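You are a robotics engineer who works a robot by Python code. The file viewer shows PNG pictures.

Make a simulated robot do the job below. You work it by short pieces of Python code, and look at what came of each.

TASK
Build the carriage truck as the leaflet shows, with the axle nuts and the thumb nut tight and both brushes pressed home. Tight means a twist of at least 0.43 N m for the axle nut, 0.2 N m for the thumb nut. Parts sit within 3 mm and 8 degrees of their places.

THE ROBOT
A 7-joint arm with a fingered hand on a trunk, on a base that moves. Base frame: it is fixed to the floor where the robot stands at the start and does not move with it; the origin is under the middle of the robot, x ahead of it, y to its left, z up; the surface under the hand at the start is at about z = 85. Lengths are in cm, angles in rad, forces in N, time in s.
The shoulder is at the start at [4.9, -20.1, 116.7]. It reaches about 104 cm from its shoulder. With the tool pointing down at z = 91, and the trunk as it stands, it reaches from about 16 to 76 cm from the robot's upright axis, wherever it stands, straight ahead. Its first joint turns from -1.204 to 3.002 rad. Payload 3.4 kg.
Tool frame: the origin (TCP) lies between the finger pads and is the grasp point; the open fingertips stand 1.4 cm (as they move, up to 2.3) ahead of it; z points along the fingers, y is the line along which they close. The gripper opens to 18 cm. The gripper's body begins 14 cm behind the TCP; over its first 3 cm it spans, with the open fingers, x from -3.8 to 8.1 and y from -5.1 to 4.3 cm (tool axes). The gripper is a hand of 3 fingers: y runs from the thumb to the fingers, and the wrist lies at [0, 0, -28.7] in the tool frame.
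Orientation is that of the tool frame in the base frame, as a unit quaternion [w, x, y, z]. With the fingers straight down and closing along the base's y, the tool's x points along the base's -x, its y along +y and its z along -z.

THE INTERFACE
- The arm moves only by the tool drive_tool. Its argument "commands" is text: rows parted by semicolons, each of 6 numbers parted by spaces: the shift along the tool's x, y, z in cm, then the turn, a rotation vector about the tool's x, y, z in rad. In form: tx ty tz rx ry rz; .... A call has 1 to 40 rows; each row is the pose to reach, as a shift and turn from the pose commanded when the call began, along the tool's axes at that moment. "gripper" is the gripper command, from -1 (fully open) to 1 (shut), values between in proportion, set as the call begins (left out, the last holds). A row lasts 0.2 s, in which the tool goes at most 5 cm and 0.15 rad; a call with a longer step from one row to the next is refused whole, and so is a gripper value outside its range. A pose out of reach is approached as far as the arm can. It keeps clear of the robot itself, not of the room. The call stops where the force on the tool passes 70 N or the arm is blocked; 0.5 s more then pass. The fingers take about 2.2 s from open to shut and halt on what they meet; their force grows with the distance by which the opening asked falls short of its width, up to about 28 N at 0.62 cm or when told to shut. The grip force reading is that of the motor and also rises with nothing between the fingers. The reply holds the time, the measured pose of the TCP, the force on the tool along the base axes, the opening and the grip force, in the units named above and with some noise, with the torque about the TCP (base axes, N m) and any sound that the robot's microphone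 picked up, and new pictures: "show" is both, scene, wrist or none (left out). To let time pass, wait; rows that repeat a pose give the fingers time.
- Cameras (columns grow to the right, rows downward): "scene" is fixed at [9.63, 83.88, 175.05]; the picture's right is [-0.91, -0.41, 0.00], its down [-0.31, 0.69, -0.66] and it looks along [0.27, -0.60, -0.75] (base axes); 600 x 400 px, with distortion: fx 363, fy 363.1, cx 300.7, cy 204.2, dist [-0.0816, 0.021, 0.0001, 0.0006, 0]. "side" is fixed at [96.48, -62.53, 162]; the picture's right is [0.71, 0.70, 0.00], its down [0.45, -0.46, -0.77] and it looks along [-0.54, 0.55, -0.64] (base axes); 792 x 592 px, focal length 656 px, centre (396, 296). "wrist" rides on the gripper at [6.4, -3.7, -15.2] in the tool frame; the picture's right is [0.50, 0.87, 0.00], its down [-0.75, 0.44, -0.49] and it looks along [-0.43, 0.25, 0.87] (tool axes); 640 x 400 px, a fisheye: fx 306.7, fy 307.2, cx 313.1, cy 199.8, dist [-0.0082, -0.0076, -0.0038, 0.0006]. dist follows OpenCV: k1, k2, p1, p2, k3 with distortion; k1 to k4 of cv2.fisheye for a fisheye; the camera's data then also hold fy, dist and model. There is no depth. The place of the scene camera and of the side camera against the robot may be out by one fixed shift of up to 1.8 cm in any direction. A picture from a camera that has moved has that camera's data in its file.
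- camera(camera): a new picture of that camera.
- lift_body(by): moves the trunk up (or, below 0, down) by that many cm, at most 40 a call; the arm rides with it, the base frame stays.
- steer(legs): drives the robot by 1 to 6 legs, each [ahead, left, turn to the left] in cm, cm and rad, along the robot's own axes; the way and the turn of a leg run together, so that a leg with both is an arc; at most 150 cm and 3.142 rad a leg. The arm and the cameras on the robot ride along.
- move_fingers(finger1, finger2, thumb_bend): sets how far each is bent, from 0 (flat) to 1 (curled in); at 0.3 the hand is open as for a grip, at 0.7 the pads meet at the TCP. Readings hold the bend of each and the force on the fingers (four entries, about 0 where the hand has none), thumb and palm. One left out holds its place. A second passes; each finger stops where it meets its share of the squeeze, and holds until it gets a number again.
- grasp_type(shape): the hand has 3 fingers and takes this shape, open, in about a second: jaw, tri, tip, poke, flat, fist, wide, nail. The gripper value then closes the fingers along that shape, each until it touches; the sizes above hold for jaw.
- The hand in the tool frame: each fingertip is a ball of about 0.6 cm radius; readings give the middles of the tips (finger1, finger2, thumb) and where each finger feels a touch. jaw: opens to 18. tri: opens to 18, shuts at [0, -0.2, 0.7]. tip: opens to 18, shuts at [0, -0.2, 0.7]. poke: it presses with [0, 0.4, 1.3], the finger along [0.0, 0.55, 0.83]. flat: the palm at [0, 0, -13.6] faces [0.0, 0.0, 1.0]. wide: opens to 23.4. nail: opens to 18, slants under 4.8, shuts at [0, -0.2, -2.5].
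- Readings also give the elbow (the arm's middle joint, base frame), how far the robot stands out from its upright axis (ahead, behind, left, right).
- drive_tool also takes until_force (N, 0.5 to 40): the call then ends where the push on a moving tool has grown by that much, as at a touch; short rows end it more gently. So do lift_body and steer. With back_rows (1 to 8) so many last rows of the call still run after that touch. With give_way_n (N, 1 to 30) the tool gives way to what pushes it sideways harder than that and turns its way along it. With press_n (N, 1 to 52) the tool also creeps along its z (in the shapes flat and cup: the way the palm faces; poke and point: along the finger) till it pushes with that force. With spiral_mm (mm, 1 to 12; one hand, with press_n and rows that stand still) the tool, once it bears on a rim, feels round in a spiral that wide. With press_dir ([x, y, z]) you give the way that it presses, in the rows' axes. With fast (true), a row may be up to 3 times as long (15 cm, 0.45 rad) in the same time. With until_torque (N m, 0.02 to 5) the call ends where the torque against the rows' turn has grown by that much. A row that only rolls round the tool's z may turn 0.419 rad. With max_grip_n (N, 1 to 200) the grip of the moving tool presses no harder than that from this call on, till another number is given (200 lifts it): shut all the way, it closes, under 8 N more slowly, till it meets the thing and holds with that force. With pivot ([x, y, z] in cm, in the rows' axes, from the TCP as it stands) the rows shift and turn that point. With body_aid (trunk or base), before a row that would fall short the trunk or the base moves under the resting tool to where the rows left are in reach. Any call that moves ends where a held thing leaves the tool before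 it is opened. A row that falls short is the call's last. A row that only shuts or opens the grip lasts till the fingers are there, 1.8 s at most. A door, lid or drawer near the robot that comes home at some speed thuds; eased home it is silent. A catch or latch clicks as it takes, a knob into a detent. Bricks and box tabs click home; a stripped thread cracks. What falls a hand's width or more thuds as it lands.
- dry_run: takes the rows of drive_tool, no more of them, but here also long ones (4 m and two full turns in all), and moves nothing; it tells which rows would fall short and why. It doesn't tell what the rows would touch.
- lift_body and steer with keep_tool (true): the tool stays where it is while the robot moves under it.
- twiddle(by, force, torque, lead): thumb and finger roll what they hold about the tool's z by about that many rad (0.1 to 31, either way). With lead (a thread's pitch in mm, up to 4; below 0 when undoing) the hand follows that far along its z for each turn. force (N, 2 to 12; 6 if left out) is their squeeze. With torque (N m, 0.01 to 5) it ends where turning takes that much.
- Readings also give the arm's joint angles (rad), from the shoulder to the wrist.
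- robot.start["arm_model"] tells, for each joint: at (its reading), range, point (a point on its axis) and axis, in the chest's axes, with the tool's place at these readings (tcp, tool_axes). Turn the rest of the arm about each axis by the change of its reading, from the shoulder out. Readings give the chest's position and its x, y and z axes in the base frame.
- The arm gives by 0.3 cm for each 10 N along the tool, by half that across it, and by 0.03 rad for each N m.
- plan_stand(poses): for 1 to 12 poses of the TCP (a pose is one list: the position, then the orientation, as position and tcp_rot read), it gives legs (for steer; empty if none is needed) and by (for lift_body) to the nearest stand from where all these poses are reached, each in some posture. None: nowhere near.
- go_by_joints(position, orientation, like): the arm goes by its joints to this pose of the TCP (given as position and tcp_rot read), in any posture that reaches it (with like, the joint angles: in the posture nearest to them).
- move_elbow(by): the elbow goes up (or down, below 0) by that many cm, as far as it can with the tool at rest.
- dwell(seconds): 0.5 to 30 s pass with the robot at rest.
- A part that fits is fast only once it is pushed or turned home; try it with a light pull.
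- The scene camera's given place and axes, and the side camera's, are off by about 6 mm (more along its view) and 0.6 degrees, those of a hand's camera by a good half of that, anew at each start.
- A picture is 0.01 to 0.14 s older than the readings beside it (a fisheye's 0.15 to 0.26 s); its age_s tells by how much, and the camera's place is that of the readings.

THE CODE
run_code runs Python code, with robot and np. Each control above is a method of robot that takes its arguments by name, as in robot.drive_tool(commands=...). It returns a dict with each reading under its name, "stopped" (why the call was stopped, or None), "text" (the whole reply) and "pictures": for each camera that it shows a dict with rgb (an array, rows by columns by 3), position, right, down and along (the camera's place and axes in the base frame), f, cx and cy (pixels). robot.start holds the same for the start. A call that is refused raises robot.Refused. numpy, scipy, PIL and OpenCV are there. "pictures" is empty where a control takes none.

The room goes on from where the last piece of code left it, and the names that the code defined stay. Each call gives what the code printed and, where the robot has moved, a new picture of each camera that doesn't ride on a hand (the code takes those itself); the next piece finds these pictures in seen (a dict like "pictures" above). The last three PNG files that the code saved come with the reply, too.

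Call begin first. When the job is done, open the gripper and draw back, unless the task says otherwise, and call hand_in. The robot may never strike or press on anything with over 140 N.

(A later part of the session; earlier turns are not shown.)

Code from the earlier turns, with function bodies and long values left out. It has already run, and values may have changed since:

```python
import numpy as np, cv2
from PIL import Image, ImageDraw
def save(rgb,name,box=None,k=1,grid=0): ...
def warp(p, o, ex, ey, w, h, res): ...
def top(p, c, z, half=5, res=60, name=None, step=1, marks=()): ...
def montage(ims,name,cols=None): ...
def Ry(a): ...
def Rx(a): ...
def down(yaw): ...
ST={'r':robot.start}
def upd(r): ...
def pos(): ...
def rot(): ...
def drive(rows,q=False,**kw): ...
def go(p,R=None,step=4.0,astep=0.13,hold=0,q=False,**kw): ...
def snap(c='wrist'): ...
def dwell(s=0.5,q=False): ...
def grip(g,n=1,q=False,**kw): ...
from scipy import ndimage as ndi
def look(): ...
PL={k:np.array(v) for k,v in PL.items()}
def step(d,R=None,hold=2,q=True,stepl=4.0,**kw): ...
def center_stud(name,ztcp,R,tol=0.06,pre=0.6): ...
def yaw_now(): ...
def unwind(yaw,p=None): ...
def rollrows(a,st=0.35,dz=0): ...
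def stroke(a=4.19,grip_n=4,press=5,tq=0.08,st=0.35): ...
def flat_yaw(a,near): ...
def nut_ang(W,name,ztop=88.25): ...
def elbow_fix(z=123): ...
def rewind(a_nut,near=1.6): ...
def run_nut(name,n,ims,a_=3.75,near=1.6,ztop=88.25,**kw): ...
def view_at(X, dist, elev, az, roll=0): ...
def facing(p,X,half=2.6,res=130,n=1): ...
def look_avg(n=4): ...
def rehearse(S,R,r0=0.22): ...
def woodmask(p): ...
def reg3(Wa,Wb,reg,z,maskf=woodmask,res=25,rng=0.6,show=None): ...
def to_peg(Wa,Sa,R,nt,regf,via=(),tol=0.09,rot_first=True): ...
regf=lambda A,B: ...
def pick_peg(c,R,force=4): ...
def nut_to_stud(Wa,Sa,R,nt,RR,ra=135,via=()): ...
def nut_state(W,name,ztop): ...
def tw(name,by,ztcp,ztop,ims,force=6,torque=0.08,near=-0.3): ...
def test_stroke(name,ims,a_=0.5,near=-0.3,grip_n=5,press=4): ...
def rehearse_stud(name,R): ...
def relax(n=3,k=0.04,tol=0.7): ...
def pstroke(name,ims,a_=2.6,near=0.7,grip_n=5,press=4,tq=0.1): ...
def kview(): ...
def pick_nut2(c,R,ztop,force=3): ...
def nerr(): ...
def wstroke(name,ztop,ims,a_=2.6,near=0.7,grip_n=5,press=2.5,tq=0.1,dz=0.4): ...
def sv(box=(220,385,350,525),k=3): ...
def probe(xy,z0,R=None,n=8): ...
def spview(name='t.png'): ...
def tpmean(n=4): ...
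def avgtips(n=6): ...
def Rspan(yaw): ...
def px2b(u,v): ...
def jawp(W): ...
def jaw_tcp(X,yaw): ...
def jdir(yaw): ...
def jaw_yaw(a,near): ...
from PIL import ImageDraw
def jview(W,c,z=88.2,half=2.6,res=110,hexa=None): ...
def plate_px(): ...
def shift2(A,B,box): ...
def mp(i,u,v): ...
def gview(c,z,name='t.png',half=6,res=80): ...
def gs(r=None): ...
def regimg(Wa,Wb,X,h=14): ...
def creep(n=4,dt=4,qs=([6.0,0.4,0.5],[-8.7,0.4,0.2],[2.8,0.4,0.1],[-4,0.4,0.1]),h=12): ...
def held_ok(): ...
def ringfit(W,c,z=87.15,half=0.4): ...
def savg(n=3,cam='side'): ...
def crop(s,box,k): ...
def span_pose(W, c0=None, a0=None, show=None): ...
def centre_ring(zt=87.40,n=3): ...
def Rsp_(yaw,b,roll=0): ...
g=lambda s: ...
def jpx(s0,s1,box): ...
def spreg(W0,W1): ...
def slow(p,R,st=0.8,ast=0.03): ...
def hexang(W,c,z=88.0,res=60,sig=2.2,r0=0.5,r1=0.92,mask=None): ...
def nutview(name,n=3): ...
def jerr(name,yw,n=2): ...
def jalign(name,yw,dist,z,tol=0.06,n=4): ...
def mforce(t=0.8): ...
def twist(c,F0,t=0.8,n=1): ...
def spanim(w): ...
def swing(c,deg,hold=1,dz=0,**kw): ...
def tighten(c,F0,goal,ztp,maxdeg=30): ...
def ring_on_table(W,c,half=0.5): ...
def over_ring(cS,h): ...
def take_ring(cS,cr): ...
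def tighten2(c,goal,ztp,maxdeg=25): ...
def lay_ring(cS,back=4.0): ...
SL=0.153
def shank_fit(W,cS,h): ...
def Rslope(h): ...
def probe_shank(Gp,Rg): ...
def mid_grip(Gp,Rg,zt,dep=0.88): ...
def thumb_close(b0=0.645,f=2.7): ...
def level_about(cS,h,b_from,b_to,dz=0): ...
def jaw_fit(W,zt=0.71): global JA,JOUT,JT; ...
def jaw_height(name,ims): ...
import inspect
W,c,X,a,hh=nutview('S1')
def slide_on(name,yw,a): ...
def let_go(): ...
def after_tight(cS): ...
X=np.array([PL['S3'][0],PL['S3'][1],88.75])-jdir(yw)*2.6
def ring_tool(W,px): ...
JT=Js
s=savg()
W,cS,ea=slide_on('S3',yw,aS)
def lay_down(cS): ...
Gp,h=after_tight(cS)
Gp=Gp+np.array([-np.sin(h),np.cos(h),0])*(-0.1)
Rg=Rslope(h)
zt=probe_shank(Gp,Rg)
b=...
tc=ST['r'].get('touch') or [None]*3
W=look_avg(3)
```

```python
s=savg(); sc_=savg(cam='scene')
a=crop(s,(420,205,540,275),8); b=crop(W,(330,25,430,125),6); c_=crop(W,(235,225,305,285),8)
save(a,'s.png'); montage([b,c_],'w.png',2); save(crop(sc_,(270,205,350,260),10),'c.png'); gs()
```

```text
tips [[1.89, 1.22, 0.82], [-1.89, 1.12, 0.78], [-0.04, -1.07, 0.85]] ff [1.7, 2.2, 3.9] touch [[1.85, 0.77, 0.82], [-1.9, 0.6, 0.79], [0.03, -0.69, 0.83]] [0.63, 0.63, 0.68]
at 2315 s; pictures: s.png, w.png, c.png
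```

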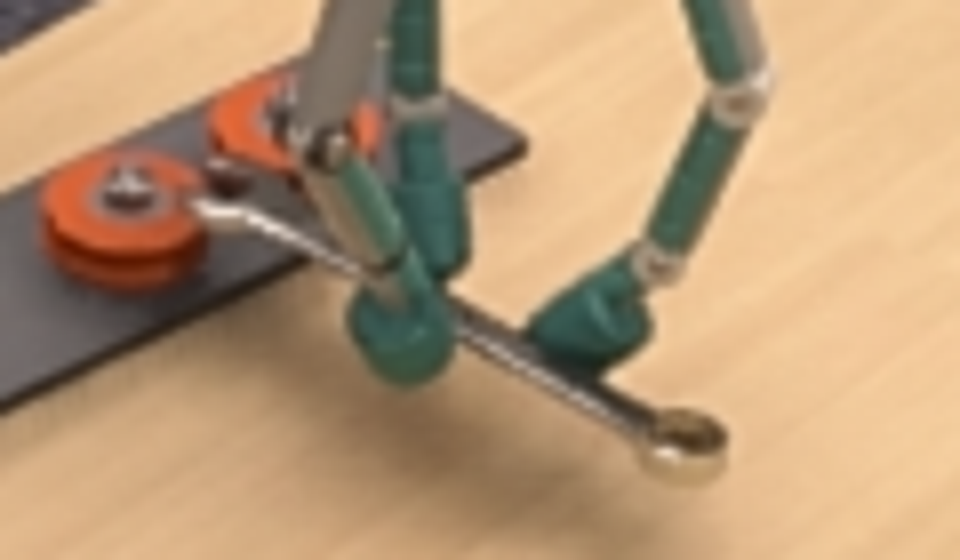

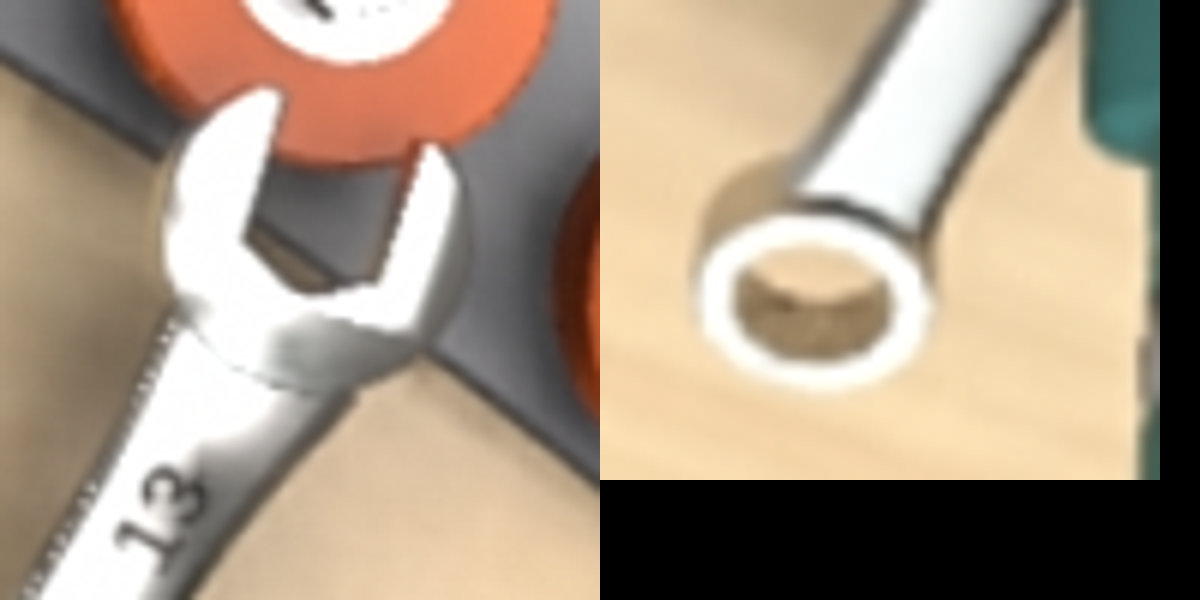

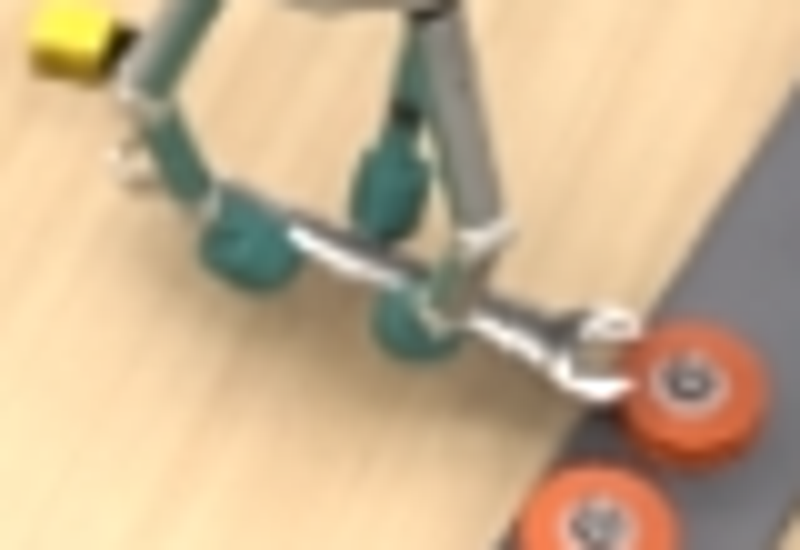

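```python
ALP=-0.085
yw=jaw_yaw(0.0,0.25); print(yw)
slow(pos()+[0.8,0.3,0],Rspan(-0.07),st=0.2,ast=0.012)
PL['S4']=np.array([24.7,27.8,88.7])
X=np.array([PL['S4'][0],PL['S4'][1],88.8])-jdir(yw)*2.6
slow(jaw_tcp(X+[0.5,0,0],yw),Rspan(yw),st=0.4,ast=0.02)
slow(jaw_tcp(X,yw),Rspan(yw),st=0.2)
W=look_avg(3); jaw_fit(W,0.8); print(JT); Image.fromarray(W['rgb'].astype(np.uint8)).save('w.png')
_=nutview('S4'); _=nutview('S4'); print(ring_tool(W,(262,262)))
save(crop(savg(),(430,195,550,265),8),'s.png')
```

```text
0.2721300156930955
t 2316.9 p [35.17, 22.66, 89.43] z [ 0.006  0.058 -0.998] yaw -0.076 F [-0.1, -0.6, 0.8] T [-0.05, -0.01, 0.03] gap 1.43 gf 0.0 ff [0.0, 0.1, 0.1, 0.0, 0.0, 0.0] stop stopped in row 7: the held thing left the tool; the commanded pose is now the measured one
  tips [[1.84, 1.13, 0.76], [-1.92, 1.11, 0.73], [0.06, -1.09, 0.72]] ff [0.0, 0.1, 0.0] touch None [0.63, 0.63, 0.68]
Traceback (most recent call last):
  File "code199", line 3, in <module>
    slow(pos()+[0.8,0.3,0],Rspan(-0.07),st=0.2,ast=0.012)
    ~~~~^^^^^^^^^^^^^^^^^^^^^^^^^^^^^^^^^^^^^^^^^^^^^^^^^
  File "code157", line 12, in slow
    if not held_ok(): raise RuntimeError('hold lost or stopped')
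                      ^^^^^^^^^^^^^^^^^^^^^^^^^^^^^^^^^^^^^^^^^^
RuntimeError: hold lost or stopped
at 2317 s; pictures: scene, side
```

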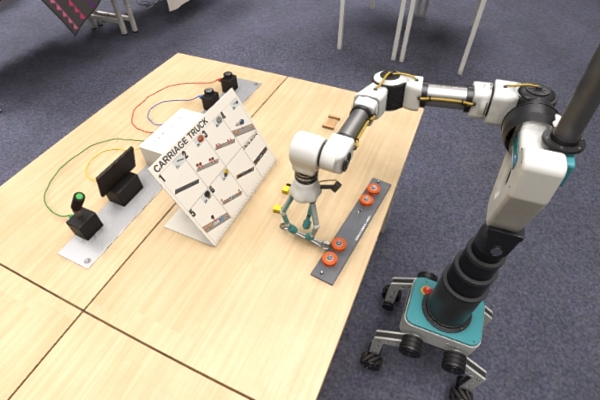

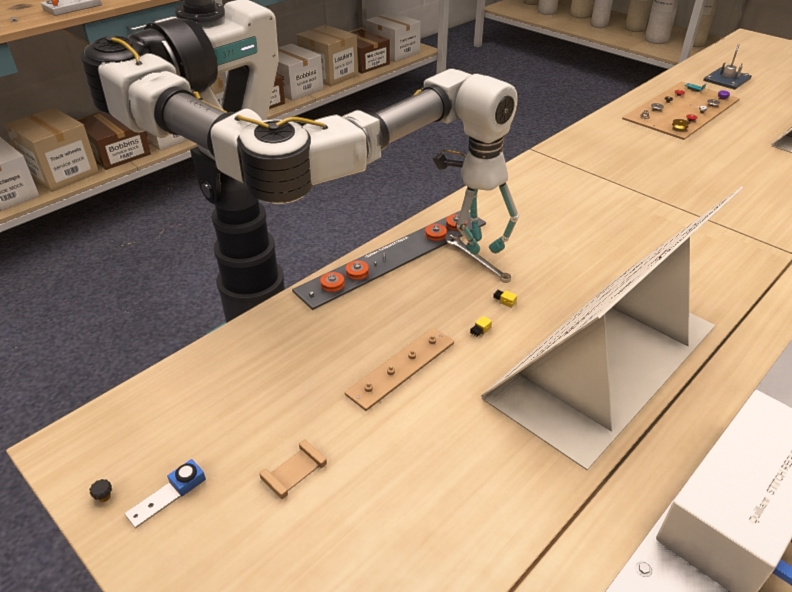

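```python
ALP=-0.02
grip(0.5,q=True,max_grip_n=6); go([35,22.7,91],down(-0.08),hold=2,q=True,step=1)
W=look_avg(3); Image.fromarray(W['rgb'].astype(np.uint8)).save('w.png')
save(top(W,(34.5,22.5),85.9,half=11,res=40),'t.png'); save(crop(savg(),(420,215,540,295),8),'s.png')
```

```text
at 2319 s; pictures: scene, side, w.png, t.png, s.png
```

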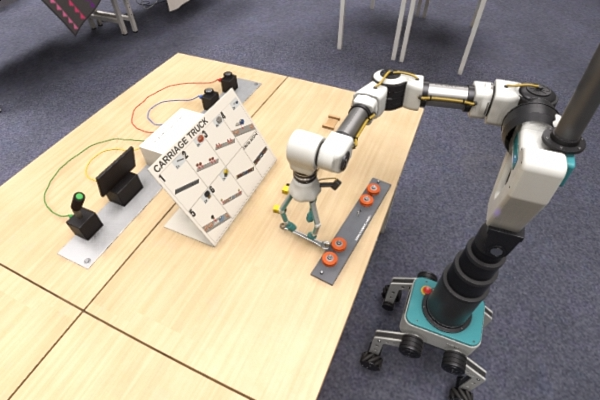

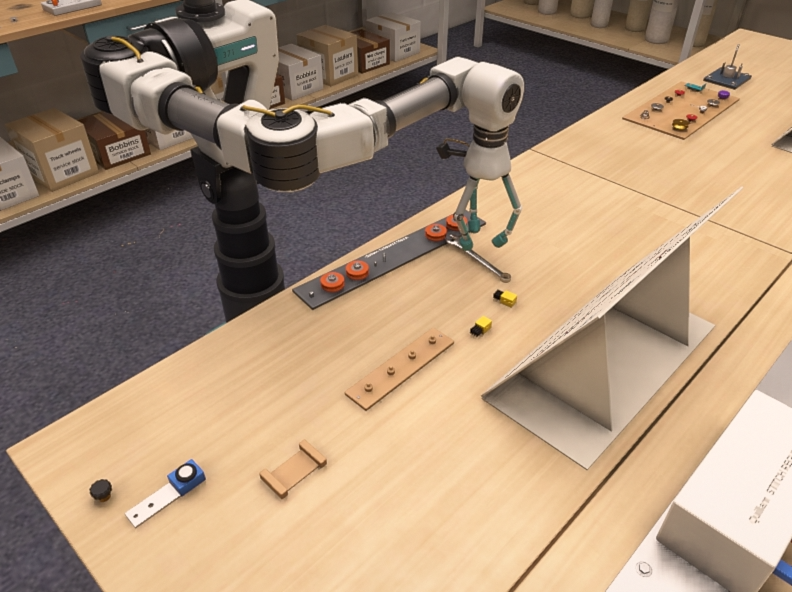

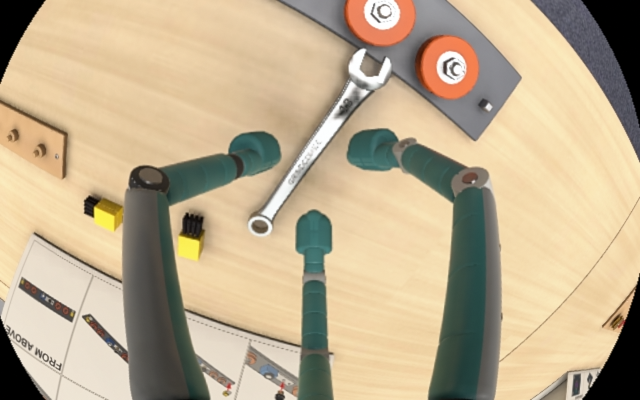

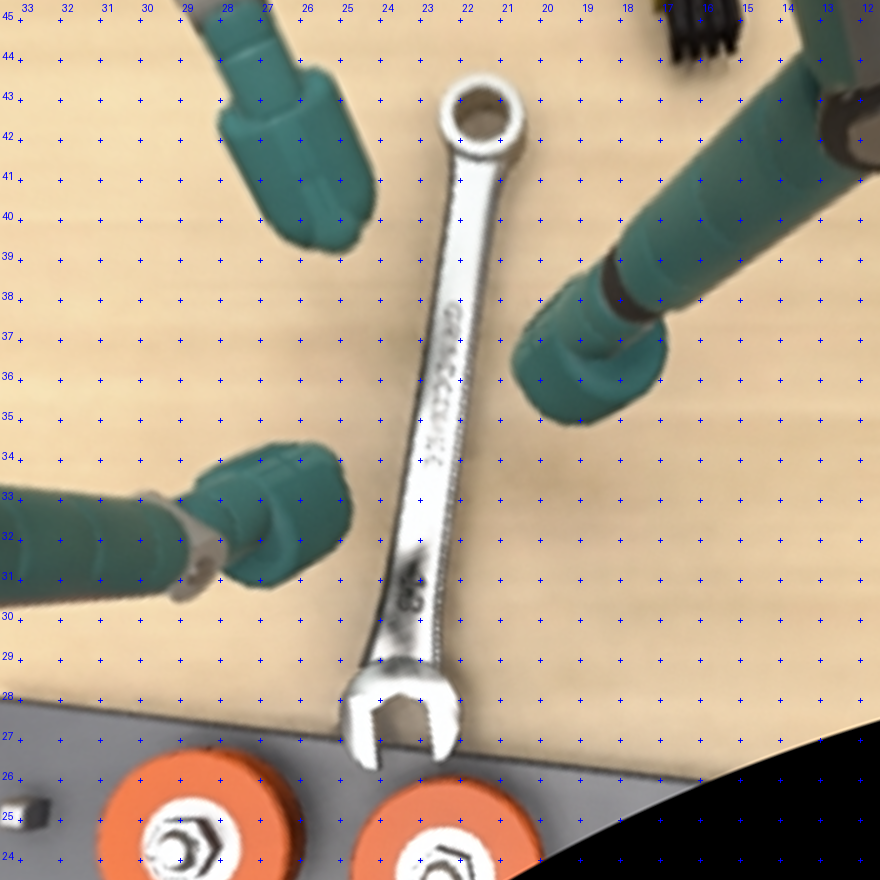

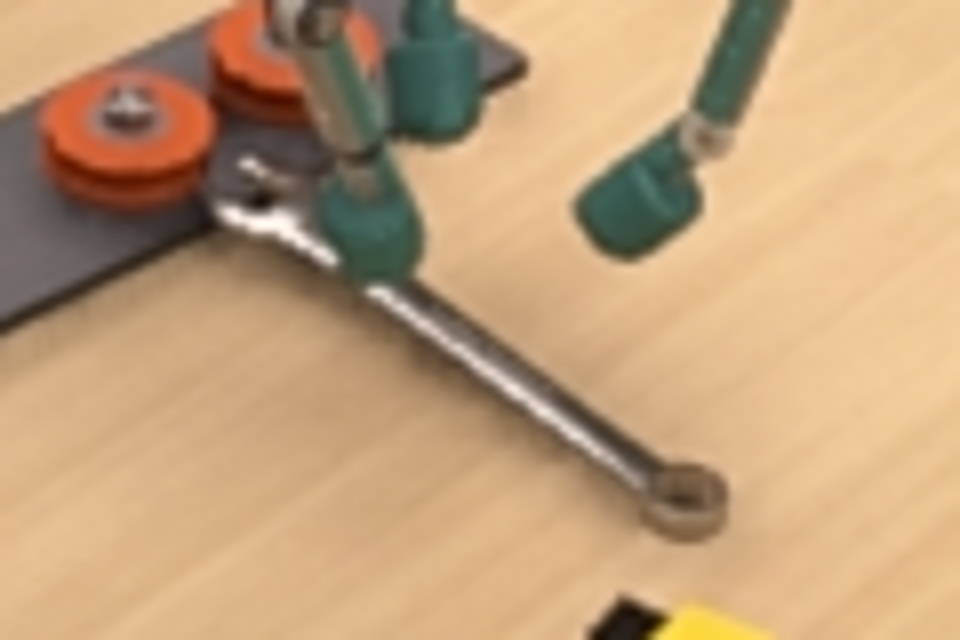

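```python
def shank_fit2(W,cS,h,sl,zmid):
    u=np.array([np.cos(h)*np.cos(sl),np.sin(h)*np.cos(sl),-np.sin(sl)]); v=np.array([-np.sin(h),np.cos(h),0]); res=50
    O=np.array([cS[0],cS[1],zmid+8.0*np.sin(sl)+0.12])
    I=warp(W,O+u*4.5-v*1.6,u,v,8.0,3.2,res); G=np.abs(ndi.gaussian_filter(np.log(I.astype(np.float32).mean(2)+30),(1.5,3),order=(1,0)))
    S=np.arange(I.shape[1])/res+4.5; cols=np.arange(I.shape[1]); w=np.interp(15.2-S,[2.2,5,8.5,11],[0.54,0.56,0.62,0.68]); best=(-1,)
    for o in np.arange(-0.8,0.8,0.01):
        for da in np.radians(np.arange(-4,4,0.2)):
            m=o+(S-8)*np.tan(da); sc=sum(np.sqrt(G[np.clip(np.rint((m+k*w+1.6)*res).astype(int),0,G.shape[0]-1),cols]).mean() for k in (-1,1))
            if sc>best[0]: best=(sc,o,da)
    sc,o,da=best; im=Image.fromarray(I).resize((800,320)); d=ImageDraw.Draw(im)
    for s_,w_ in zip(S[::25],w[::25]):
        for k in (-1,1): x,y=(s_-4.5)*100,(o+(s_-8)*np.tan(da)+k*w_+1.6)*100; d.ellipse([x-2,y-2,x+2,y+2],fill=(255,0,0))
    Gp=O+u*8.0+v*o-[0,0,0.12]; print('  shank off',round(o,2),'da',round(np.degrees(da),1),Gp.round(2))
    return Gp,h+da,im
h=np.radians(-7.6); cJ=np.array([27.5,23.48,85.9]); s0=0.025
Rg=down(h)@Ry(s0); print(Rg[:,2], Rslope(h)[:,2])
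go([35.3,22.4,89.0],Rg,hold=2,q=True,step=1)
Gp,h,im=shank_fit2(look_avg(3),cJ,h,s0,85.7); save(im,'sh.png'); print(np.degrees(h))
Rg=down(h)@Ry(s0)
def probe2(Gp,Rg,dy=-0.55,z0=-2.0):
    go(Gp+Rg@np.array([0,dy,z0]),Rg,hold=2,q=True,step=0.6)
    r=drive([np.zeros(6)]*8,press_n=2.0,q=True); L=[]; T=[]; Fz=[]
    for i in range(4):
        r=dwell(0.5,q=True); W=look(); L.append((Rg.T@(W['TP']-Gp))[2]); L.append((Rg.T@(pos()-Gp))[2]); T+= [t[2] for t in (r.get('touch') or []) if t is not None]; Fz.append(r['mean force'][2])
        print('  ',r['mean force'],[r['finger forces'][i] for i in (0,1,4)],r.get('touch'))
    zt=np.mean(L); print('  TCP at touch',round(zt,2),'touch z',np.mean(T).round(2),'Fz',np.mean(Fz).round(1))
    step(Rg@np.array([0,0,-0.8]),stepl=0.3); return zt,np.mean(T)
grip(0.9,q=True,max_grip_n=6)
zt,tz=probe2(Gp,Rg)
```

```text
[-0.025  0.003 -1.   ] [-0.151  0.02  -0.988]
  shank off 0.11 da -1.2 [35.44 22.53 85.7 ]
-8.799999999999997
   [-0.6, 0.43, 4.03] [2.1, 1.6, 0.0] [[1.02, 0.31, 1.39], [-0.88, 0.31, 1.35], None]
   [-0.72, 0.03, 4.22] [2.4, 2.6, 0.1] [[0.93, 0.3, 1.41], [-1.05, 0.24, 1.38], None]
   [-0.37, 0.26, 5.7] [4.7, 1.2, 0.0] [[0.9, 0.38, 1.46], [-1.03, 0.33, 1.42], None]
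   [-0.5, -0.47, 5.65] [4.1, 1.0, 0.0] [[0.92, 0.27, 1.4], [-1.01, 0.47, 1.48], None]
  TCP at touch -1.66 touch z 1.41 Fz 4.9
at 2327 s; pictures: scene, side, sh.png
```

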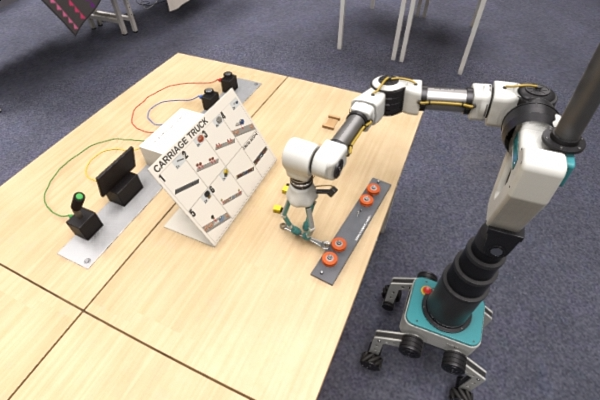

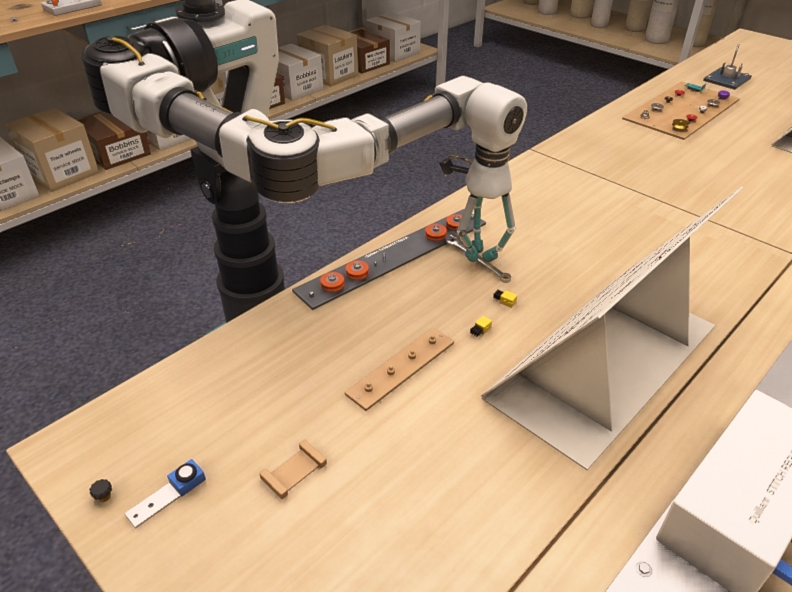

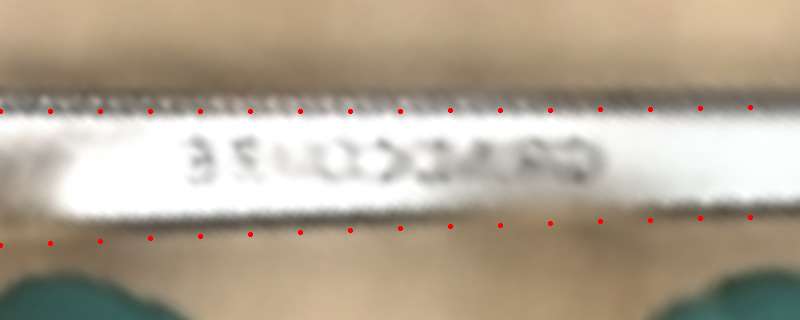

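```python
Gp=Gp+np.array([-np.sin(h),np.cos(h),0])*(-0.08); h=h+0.005; Rg=down(h)@Ry(s0)
Gp=Gp-np.array([np.cos(h),np.sin(h),0])*0.3
pg=mid_grip(Gp,Rg,zt,dep=0.92); print(tpmean(2),mforce()); gs()
```

```text
err [ 0.11 -0.07  1.26]
  err [0.04 0.12 0.14]
  err [0.11 0.19 0.11]
  err [0.02 0.06 0.09]
  err [-0.01  0.06  0.06]
[35.178 22.964 86.477] (array([-0.24,  0.29,  1.94]), array([ 0.  , -0.06, -0.01]))
  tips [[1.96, 1.13, 0.67], [-1.94, 1.09, 0.73], [-0.05, -2.4, 0.77]] ff [0.0, 2.0, 0.0] touch [None, [-1.98, 0.82, 1.41], None] [0.63, 0.63, 0.62]
at 2338 s; pictures: scene, side
```

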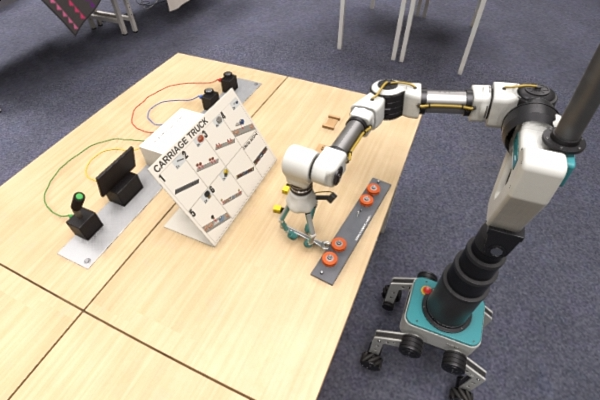

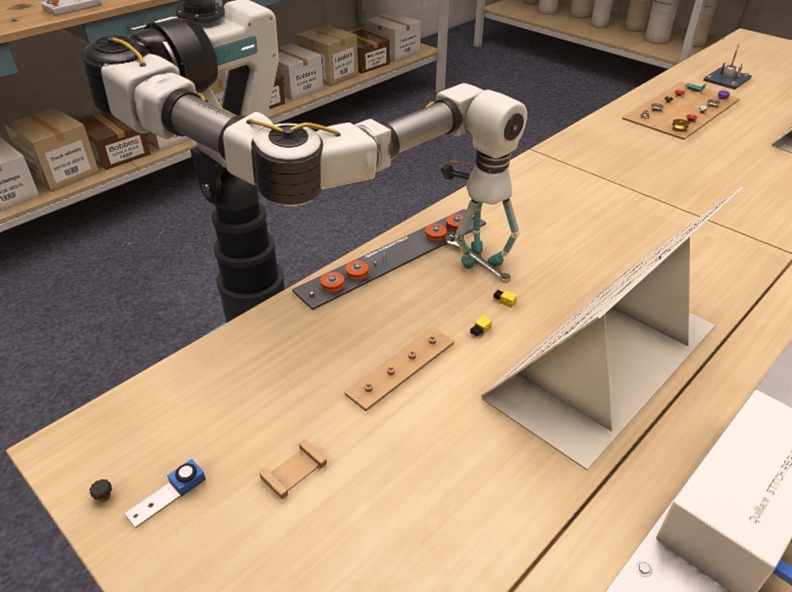

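```python
b=thumb_close(f=2.5); gs(); print(mforce())
r=step([0,0,0.35],stepl=0.05); ims=[]
for i in range(3):
    dwell(2,q=True); gs(); W=look_avg(2); ims.append(crop(W,(330,25,430,125),4)); ims.append(crop(W,(225,205,325,305),4))
print(mforce()); montage(ims,'m.png',2); save(crop(savg(),(420,215,540,295),8),'s.png')
```

```text
0.674  tips [[2.02, 1.06, 0.74], [-1.94, 1.09, 0.73], [-0.02, -1.37, 0.72]] ff [0.0, 2.5, 0.9] touch [None, [-1.93, 0.8, 1.14], [0.02, -0.81, 0.71]] [0.63, 0.63, 0.66]
0.679  tips [[1.87, 1.1, 0.73], [-2.12, 1.06, 0.72], [-0.02, -1.37, 0.72]] ff [0.3, 2.2, 0.8] touch [None, [-2.11, 0.95, 1.37], [-0.06, -0.9, 0.84]] [0.63, 0.63, 0.66]
0.684  tips [[1.84, 1.13, 0.88], [-2.16, 1.33, 0.71], [0.04, -1.16, 0.76]] ff [1.9, 0.4, 5.4] touch [[1.9, 0.64, 0.81], [-2.19, 0.76, 0.74], [-0.13, -1.0, 1.18]] [0.63, 0.62, 0.68]
  tips [[1.84, 1.13, 0.88], [-2.16, 1.33, 0.71], [0.04, -1.16, 0.76]] ff [1.9, 0.4, 5.4] touch [[1.9, 0.64, 0.81], [-2.19, 0.76, 0.74], [-0.13, -1.0, 1.18]] [0.63, 0.62, 0.68]
(array([-0.02, -1.55,  3.58]), array([-0.05,  0.  ,  0.04]))
  tips [[1.93, 1.11, 0.85], [-2.31, 1.49, 0.71], [-0.04, -1.07, 0.81]] ff [1.7, 0.8, 2.6] touch [[1.92, 0.58, 0.75], [-2.45, 0.99, 0.7], [-0.01, -0.65, 0.86]] [0.63, 0.61, 0.69]
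  tips [[1.93, 1.11, 0.85], [-2.31, 1.49, 0.71], [-0.04, -1.07, 0.81]] ff [1.7, 0.8, 2.6] touch [[1.9, 0.53, 0.78], [-2.37, 0.97, 0.68], [0.01, -0.61, 0.81]] [0.63, 0.61, 0.69]
  tips [[1.93, 1.11, 0.85], [-2.31, 1.49, 0.71], [-0.04, -1.07, 0.81]] ff [1.8, 0.7, 2.6] touch [[1.93, 0.62, 0.75], [-2.4, 1.04, 0.72], [-0.02, -0.59, 0.8]] [0.63, 0.61, 0.69]
(array([ 0.17,  0.18, -0.49]), array([0.03, 0.01, 0.04]))
at 2354 s; pictures: scene, side, m.png, s.png
```

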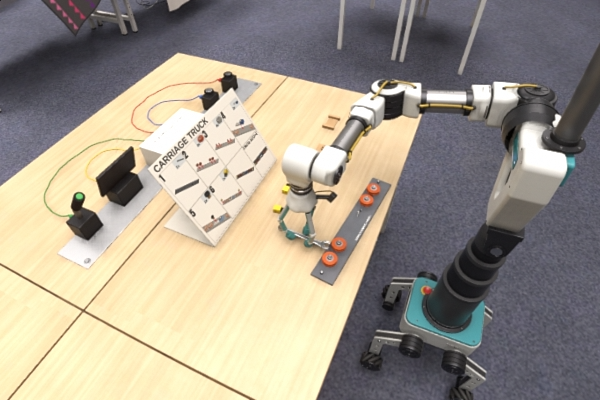

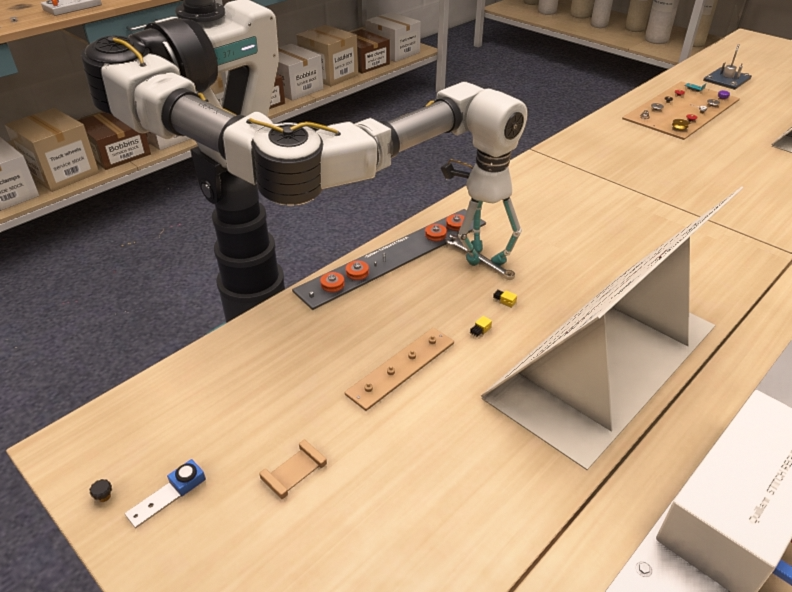

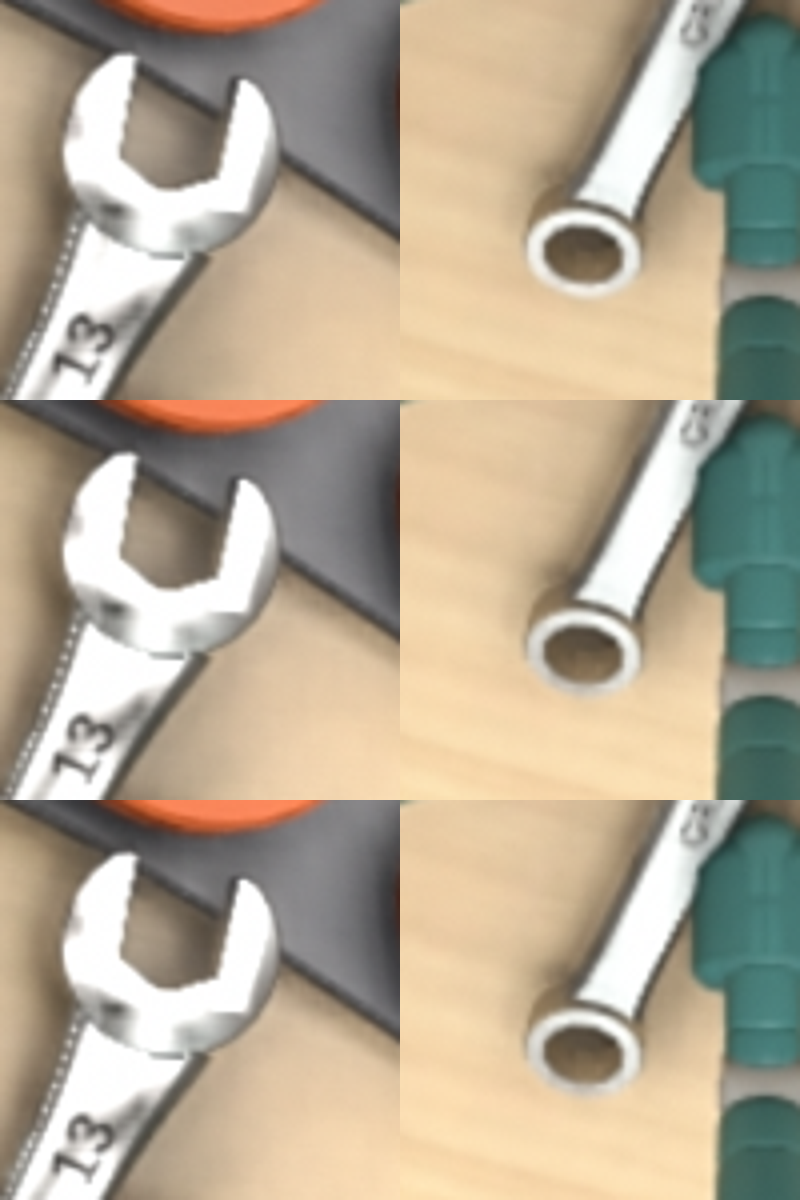

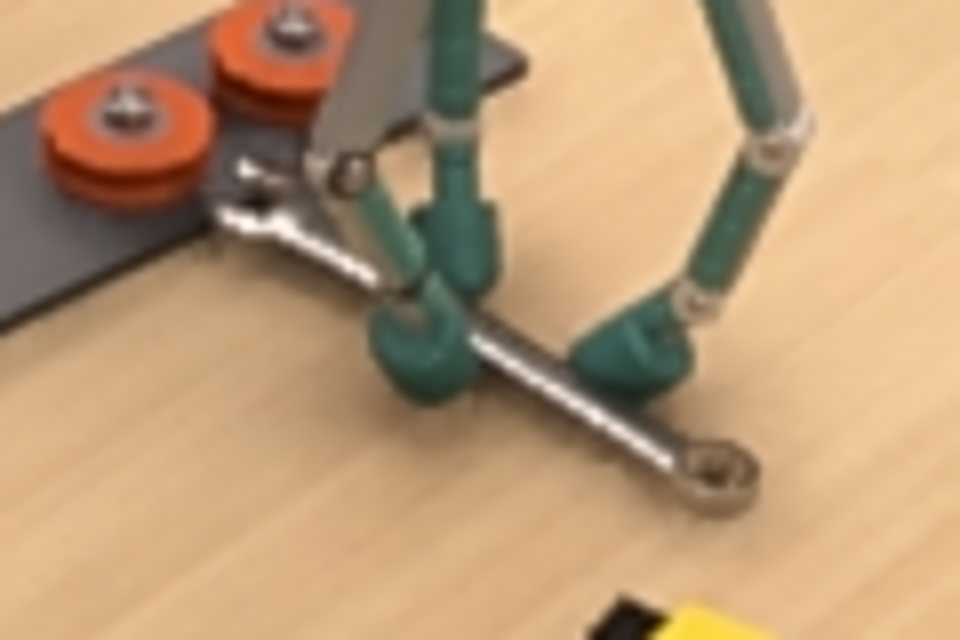

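```python
for b in (0.622,0.628,0.634):
    upd(robot.move_fingers(finger2=b)); gs()
    if ST['r']['finger forces'][4]>3.3: break
print(mforce()); W=look_avg(2); Image.fromarray(W['rgb'].astype(np.uint8)).save('w.png'); save(crop(savg(),(420,215,540,295),8),'s.png')
```

```text
tips [[2.05, 1.11, 0.72], [-2.07, 1.21, 0.89], [-0.01, -1.15, 0.77]] ff [1.6, 1.7, 3.3] touch [[1.98, 0.58, 0.68], [-2.08, 0.69, 0.81], [-0.01, -0.72, 0.75]] [0.63, 0.62, 0.69]
  tips [[1.9, 1.27, 0.83], [-2.19, 1.17, 0.66], [0.06, -1.04, 0.82]] ff [1.6, 1.5, 3.1] touch [[1.92, 0.74, 0.75], [-2.17, 0.71, 0.65], [0.05, -0.67, 0.79]] [0.63, 0.62, 0.69]
  tips [[1.89, 1.09, 0.79], [-1.88, 1.18, 0.77], [-0.03, -1.2, 0.75]] ff [1.7, 1.8, 3.5] touch [[1.89, 0.55, 0.79], [-1.93, 0.67, 0.79], [0.0, -0.66, 0.82]] [0.63, 0.63, 0.69]
(array([ 0.19, -0.07, -1.08]), array([-0.01,  0.  , -0.02]))
at 2358 s; pictures: scene, side, w.png, s.png
```

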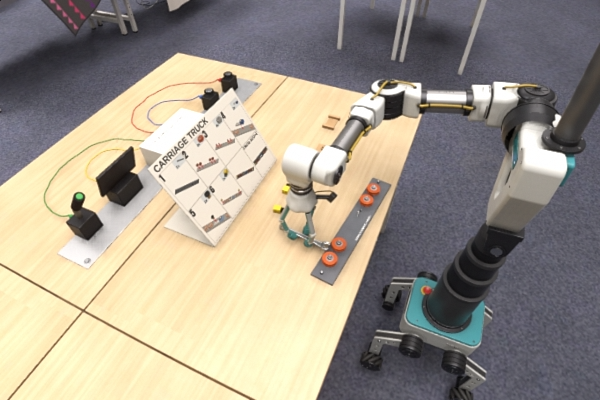

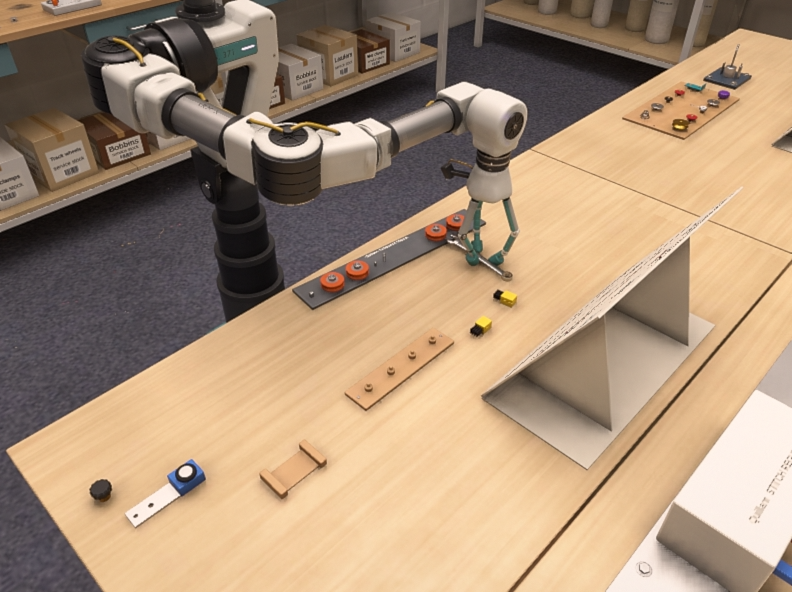

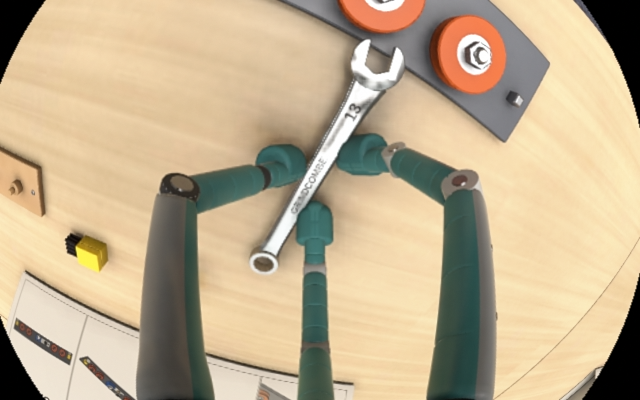

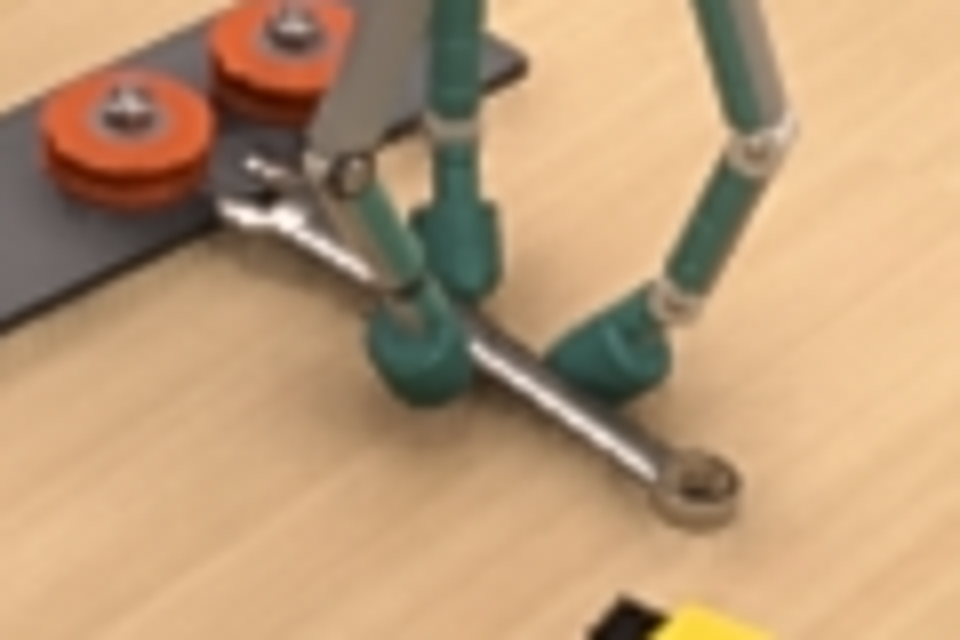

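```python
SLP=s0; ALP=0.0
def Rspan(yaw): return down(yaw)@Ry(SLP)@Rx(ALP)
def jcrop(W): return [crop(W,(335,25,425,115),4),crop(W,(225,215,315,305),4)]
W=look_avg(3); jaw_fit(W,0.8); print(JT,jawp(W),ring_tool(W,(264,263))); ims=jcrop(W)
slow(pos()+[1.6,0,0.1],Rspan(yaw_now()),st=0.2)
W=look_avg(2); ims+=jcrop(W)
yw=jaw_yaw(0.0,0.25); PL['S4']=np.array([24.7,27.8,88.7])
X=np.array([PL['S4'][0],PL['S4'][1],jawp(W)[2]])-jdir(yw)*4.6; print(X,yw)
slow(jaw_tcp(X+[0.3,0,0],yw),Rspan(yw),st=0.5,ast=0.025)
W=look_avg(2); ims+=jcrop(W); montage(ims,'m.png',2); jaw_fit(W,0.8); print(JT,jawp(W))
```

```text
jaw fit 0.12 -0.3 th 4.0 JA 17.4 0.249
[ 7.846 -0.543  0.8  ] [27.402 23.585 86.137] [(0.0, array([-7.  ,  0.06,  0.  ]), np.float64(14.85)), (0.2, array([-7.17,  0.11,  0.2 ]), np.float64(15.03)), (0.4, array([-7.34,  0.16,  0.4 ]), np.float64(15.2)), (0.6, array([-7.51,  0.21,  0.6 ]), np.float64(15.38))]
t 2359.8 p [36.78, 23.06, 86.83] z [-0.028  0.006 -1.   ] yaw -0.152 F [-0.1, 0.0, -1.2] T [0.01, -0.02, -0.02] gap 1.45 gf 3.8 ff [1.7, 1.7, 0.1, 0.0, 3.4, 0.0] stop None
  tips [[1.89, 1.09, 0.79], [-1.97, 1.12, 0.73], [-0.03, -1.2, 0.75]] ff [1.7, 1.7, 3.4] touch [[1.92, 0.56, 0.82], [-1.91, 0.58, 0.8], [0.09, -0.72, 0.79]] [0.63, 0.63, 0.69]
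[28.684 30.1   86.279] 0.2203601075232231
t 2364.9 p [36.5, 32.15, 86.94] z [-0.021 -0.008 -1.   ] yaw 0.22 F [-0.2, -1.0, -0.7] T [0.03, 0.0, -0.01] gap 1.45 gf 4.2 ff [1.7, 1.8, 0.1, 0.0, 3.4, 0.0] stop None
  tips [[1.89, 1.09, 0.79], [-1.97, 1.12, 0.73], [-0.03, -1.2, 0.75]] ff [1.7, 1.8, 3.4] touch [[1.92, 0.58, 0.75], [-1.96, 0.58, 0.78], [0.06, -0.66, 0.91]] [0.63, 0.63, 0.69]
  jaw fit 0.12 -0.3 th 5.5 JA 18.1 0.25
[ 7.846 -0.543  0.8  ] [28.915 29.97  86.295]
at 2365 s; pictures: scene, side, m.png
```

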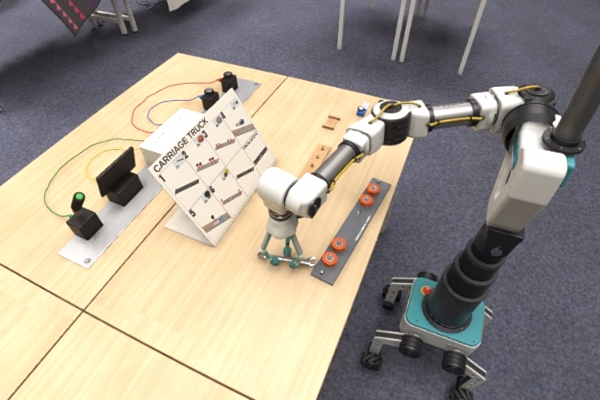

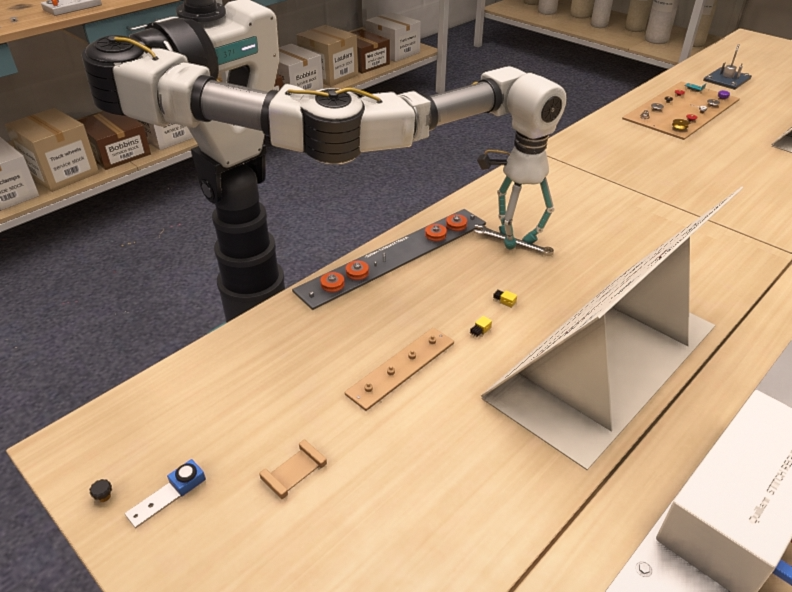

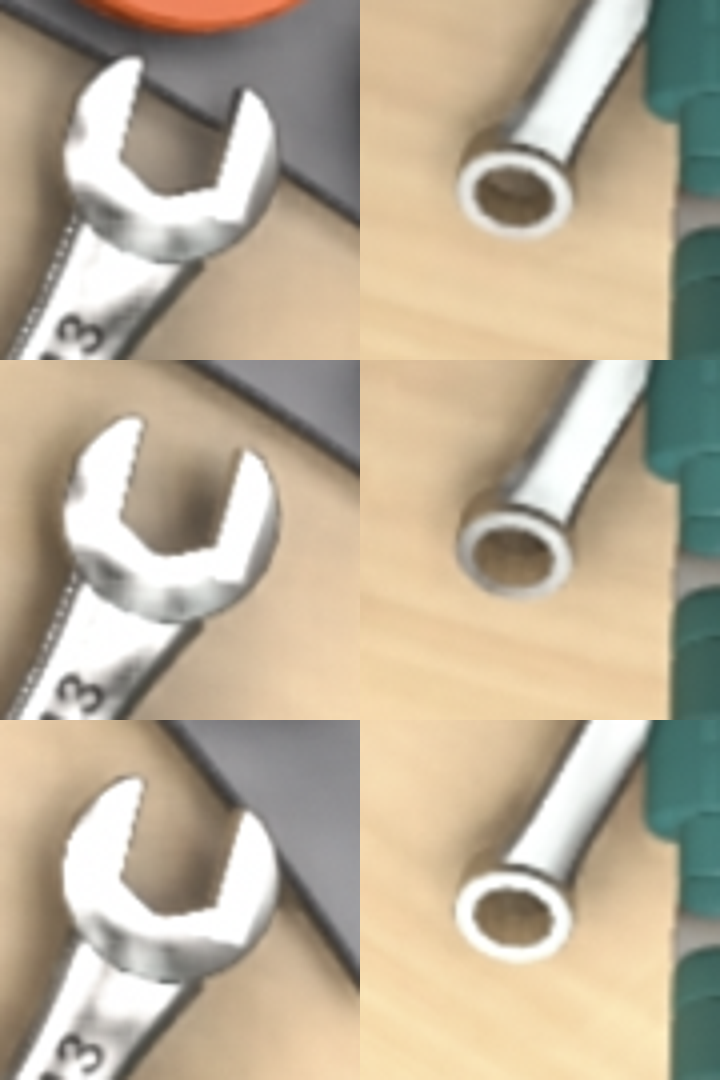

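```python
JA=np.radians(17.5); SLP=0.125
yw=jaw_yaw(0.0,0.25)
X=np.array([PL['S4'][0],PL['S4'][1],88.25])-jdir(yw)*4.6
slow(jaw_tcp(X,yw),Rspan(yw),st=0.15,ast=0.012)
X=np.array([PL['S4'][0],PL['S4'][1],88.25])-jdir(yw)*2.5
slow(jaw_tcp(X,yw),Rspan(yw),st=0.25)
W,c,X_,a_,g1=nutview('S4'); W,c,X_,a_,g2=nutview('S4'); ims=jcrop(W); print(yaw_now(),yw)
aS=np.radians((g1+30)%60-30+(g2+30)%60-30)/2; print(np.degrees(aS))
save(jview(W,c,hexa=(c,aS)),'j.png'); montage(ims,'m.png',2)
```

```text
t 2366.4 p [36.44, 32.13, 87.25] z [-0.055 -0.016 -0.998] yaw 0.22 F [-0.3, 0.2, -1.4] T [-0.02, -0.03, 0.02] gap 1.45 gf 4.0 ff [1.7, 1.8, 0.0, 0.1, 3.4, 0.1] stop None
  tips [[1.89, 1.09, 0.79], [-1.97, 1.12, 0.73], [-0.03, -1.2, 0.75]] ff [1.7, 1.8, 3.4] touch [[1.93, 0.52, 0.88], [-1.94, 0.64, 0.79], [-0.05, -0.7, 0.8]] [0.63, 0.63, 0.69]
t 2368.9 p [34.56, 31.22, 88.03] z [-0.127 -0.028 -0.991] yaw 0.215 F [0.4, 0.0, -0.7] T [0.02, 0.0, 0.01] gap 1.45 gf 3.5 ff [1.7, 1.7, 0.1, 0.0, 3.4, 0.0] stop None
  tips [[1.89, 1.09, 0.79], [-1.97, 1.12, 0.73], [-0.03, -1.2, 0.75]] ff [1.7, 1.7, 3.4] touch [[1.93, 0.56, 0.85], [-1.93, 0.64, 0.78], [-0.01, -0.69, 0.85]] [0.63, 0.63, 0.69]
S4 stud [24.74 27.82] 0.23 hex [24.87 27.78] 58.0 0.37 grad [0.06 0.64] jaw [26.88 29.03 88.26]
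S4 stud [24.74 27.82] 0.23 hex [24.72 27.88] 59.0 0.39 grad [0.1  0.63] jaw [26.88 29.03 88.26]
0.214896438838987 0.21816615649929094
0.08096886
at 2369 s; pictures: scene, side, j.png, m.png
```

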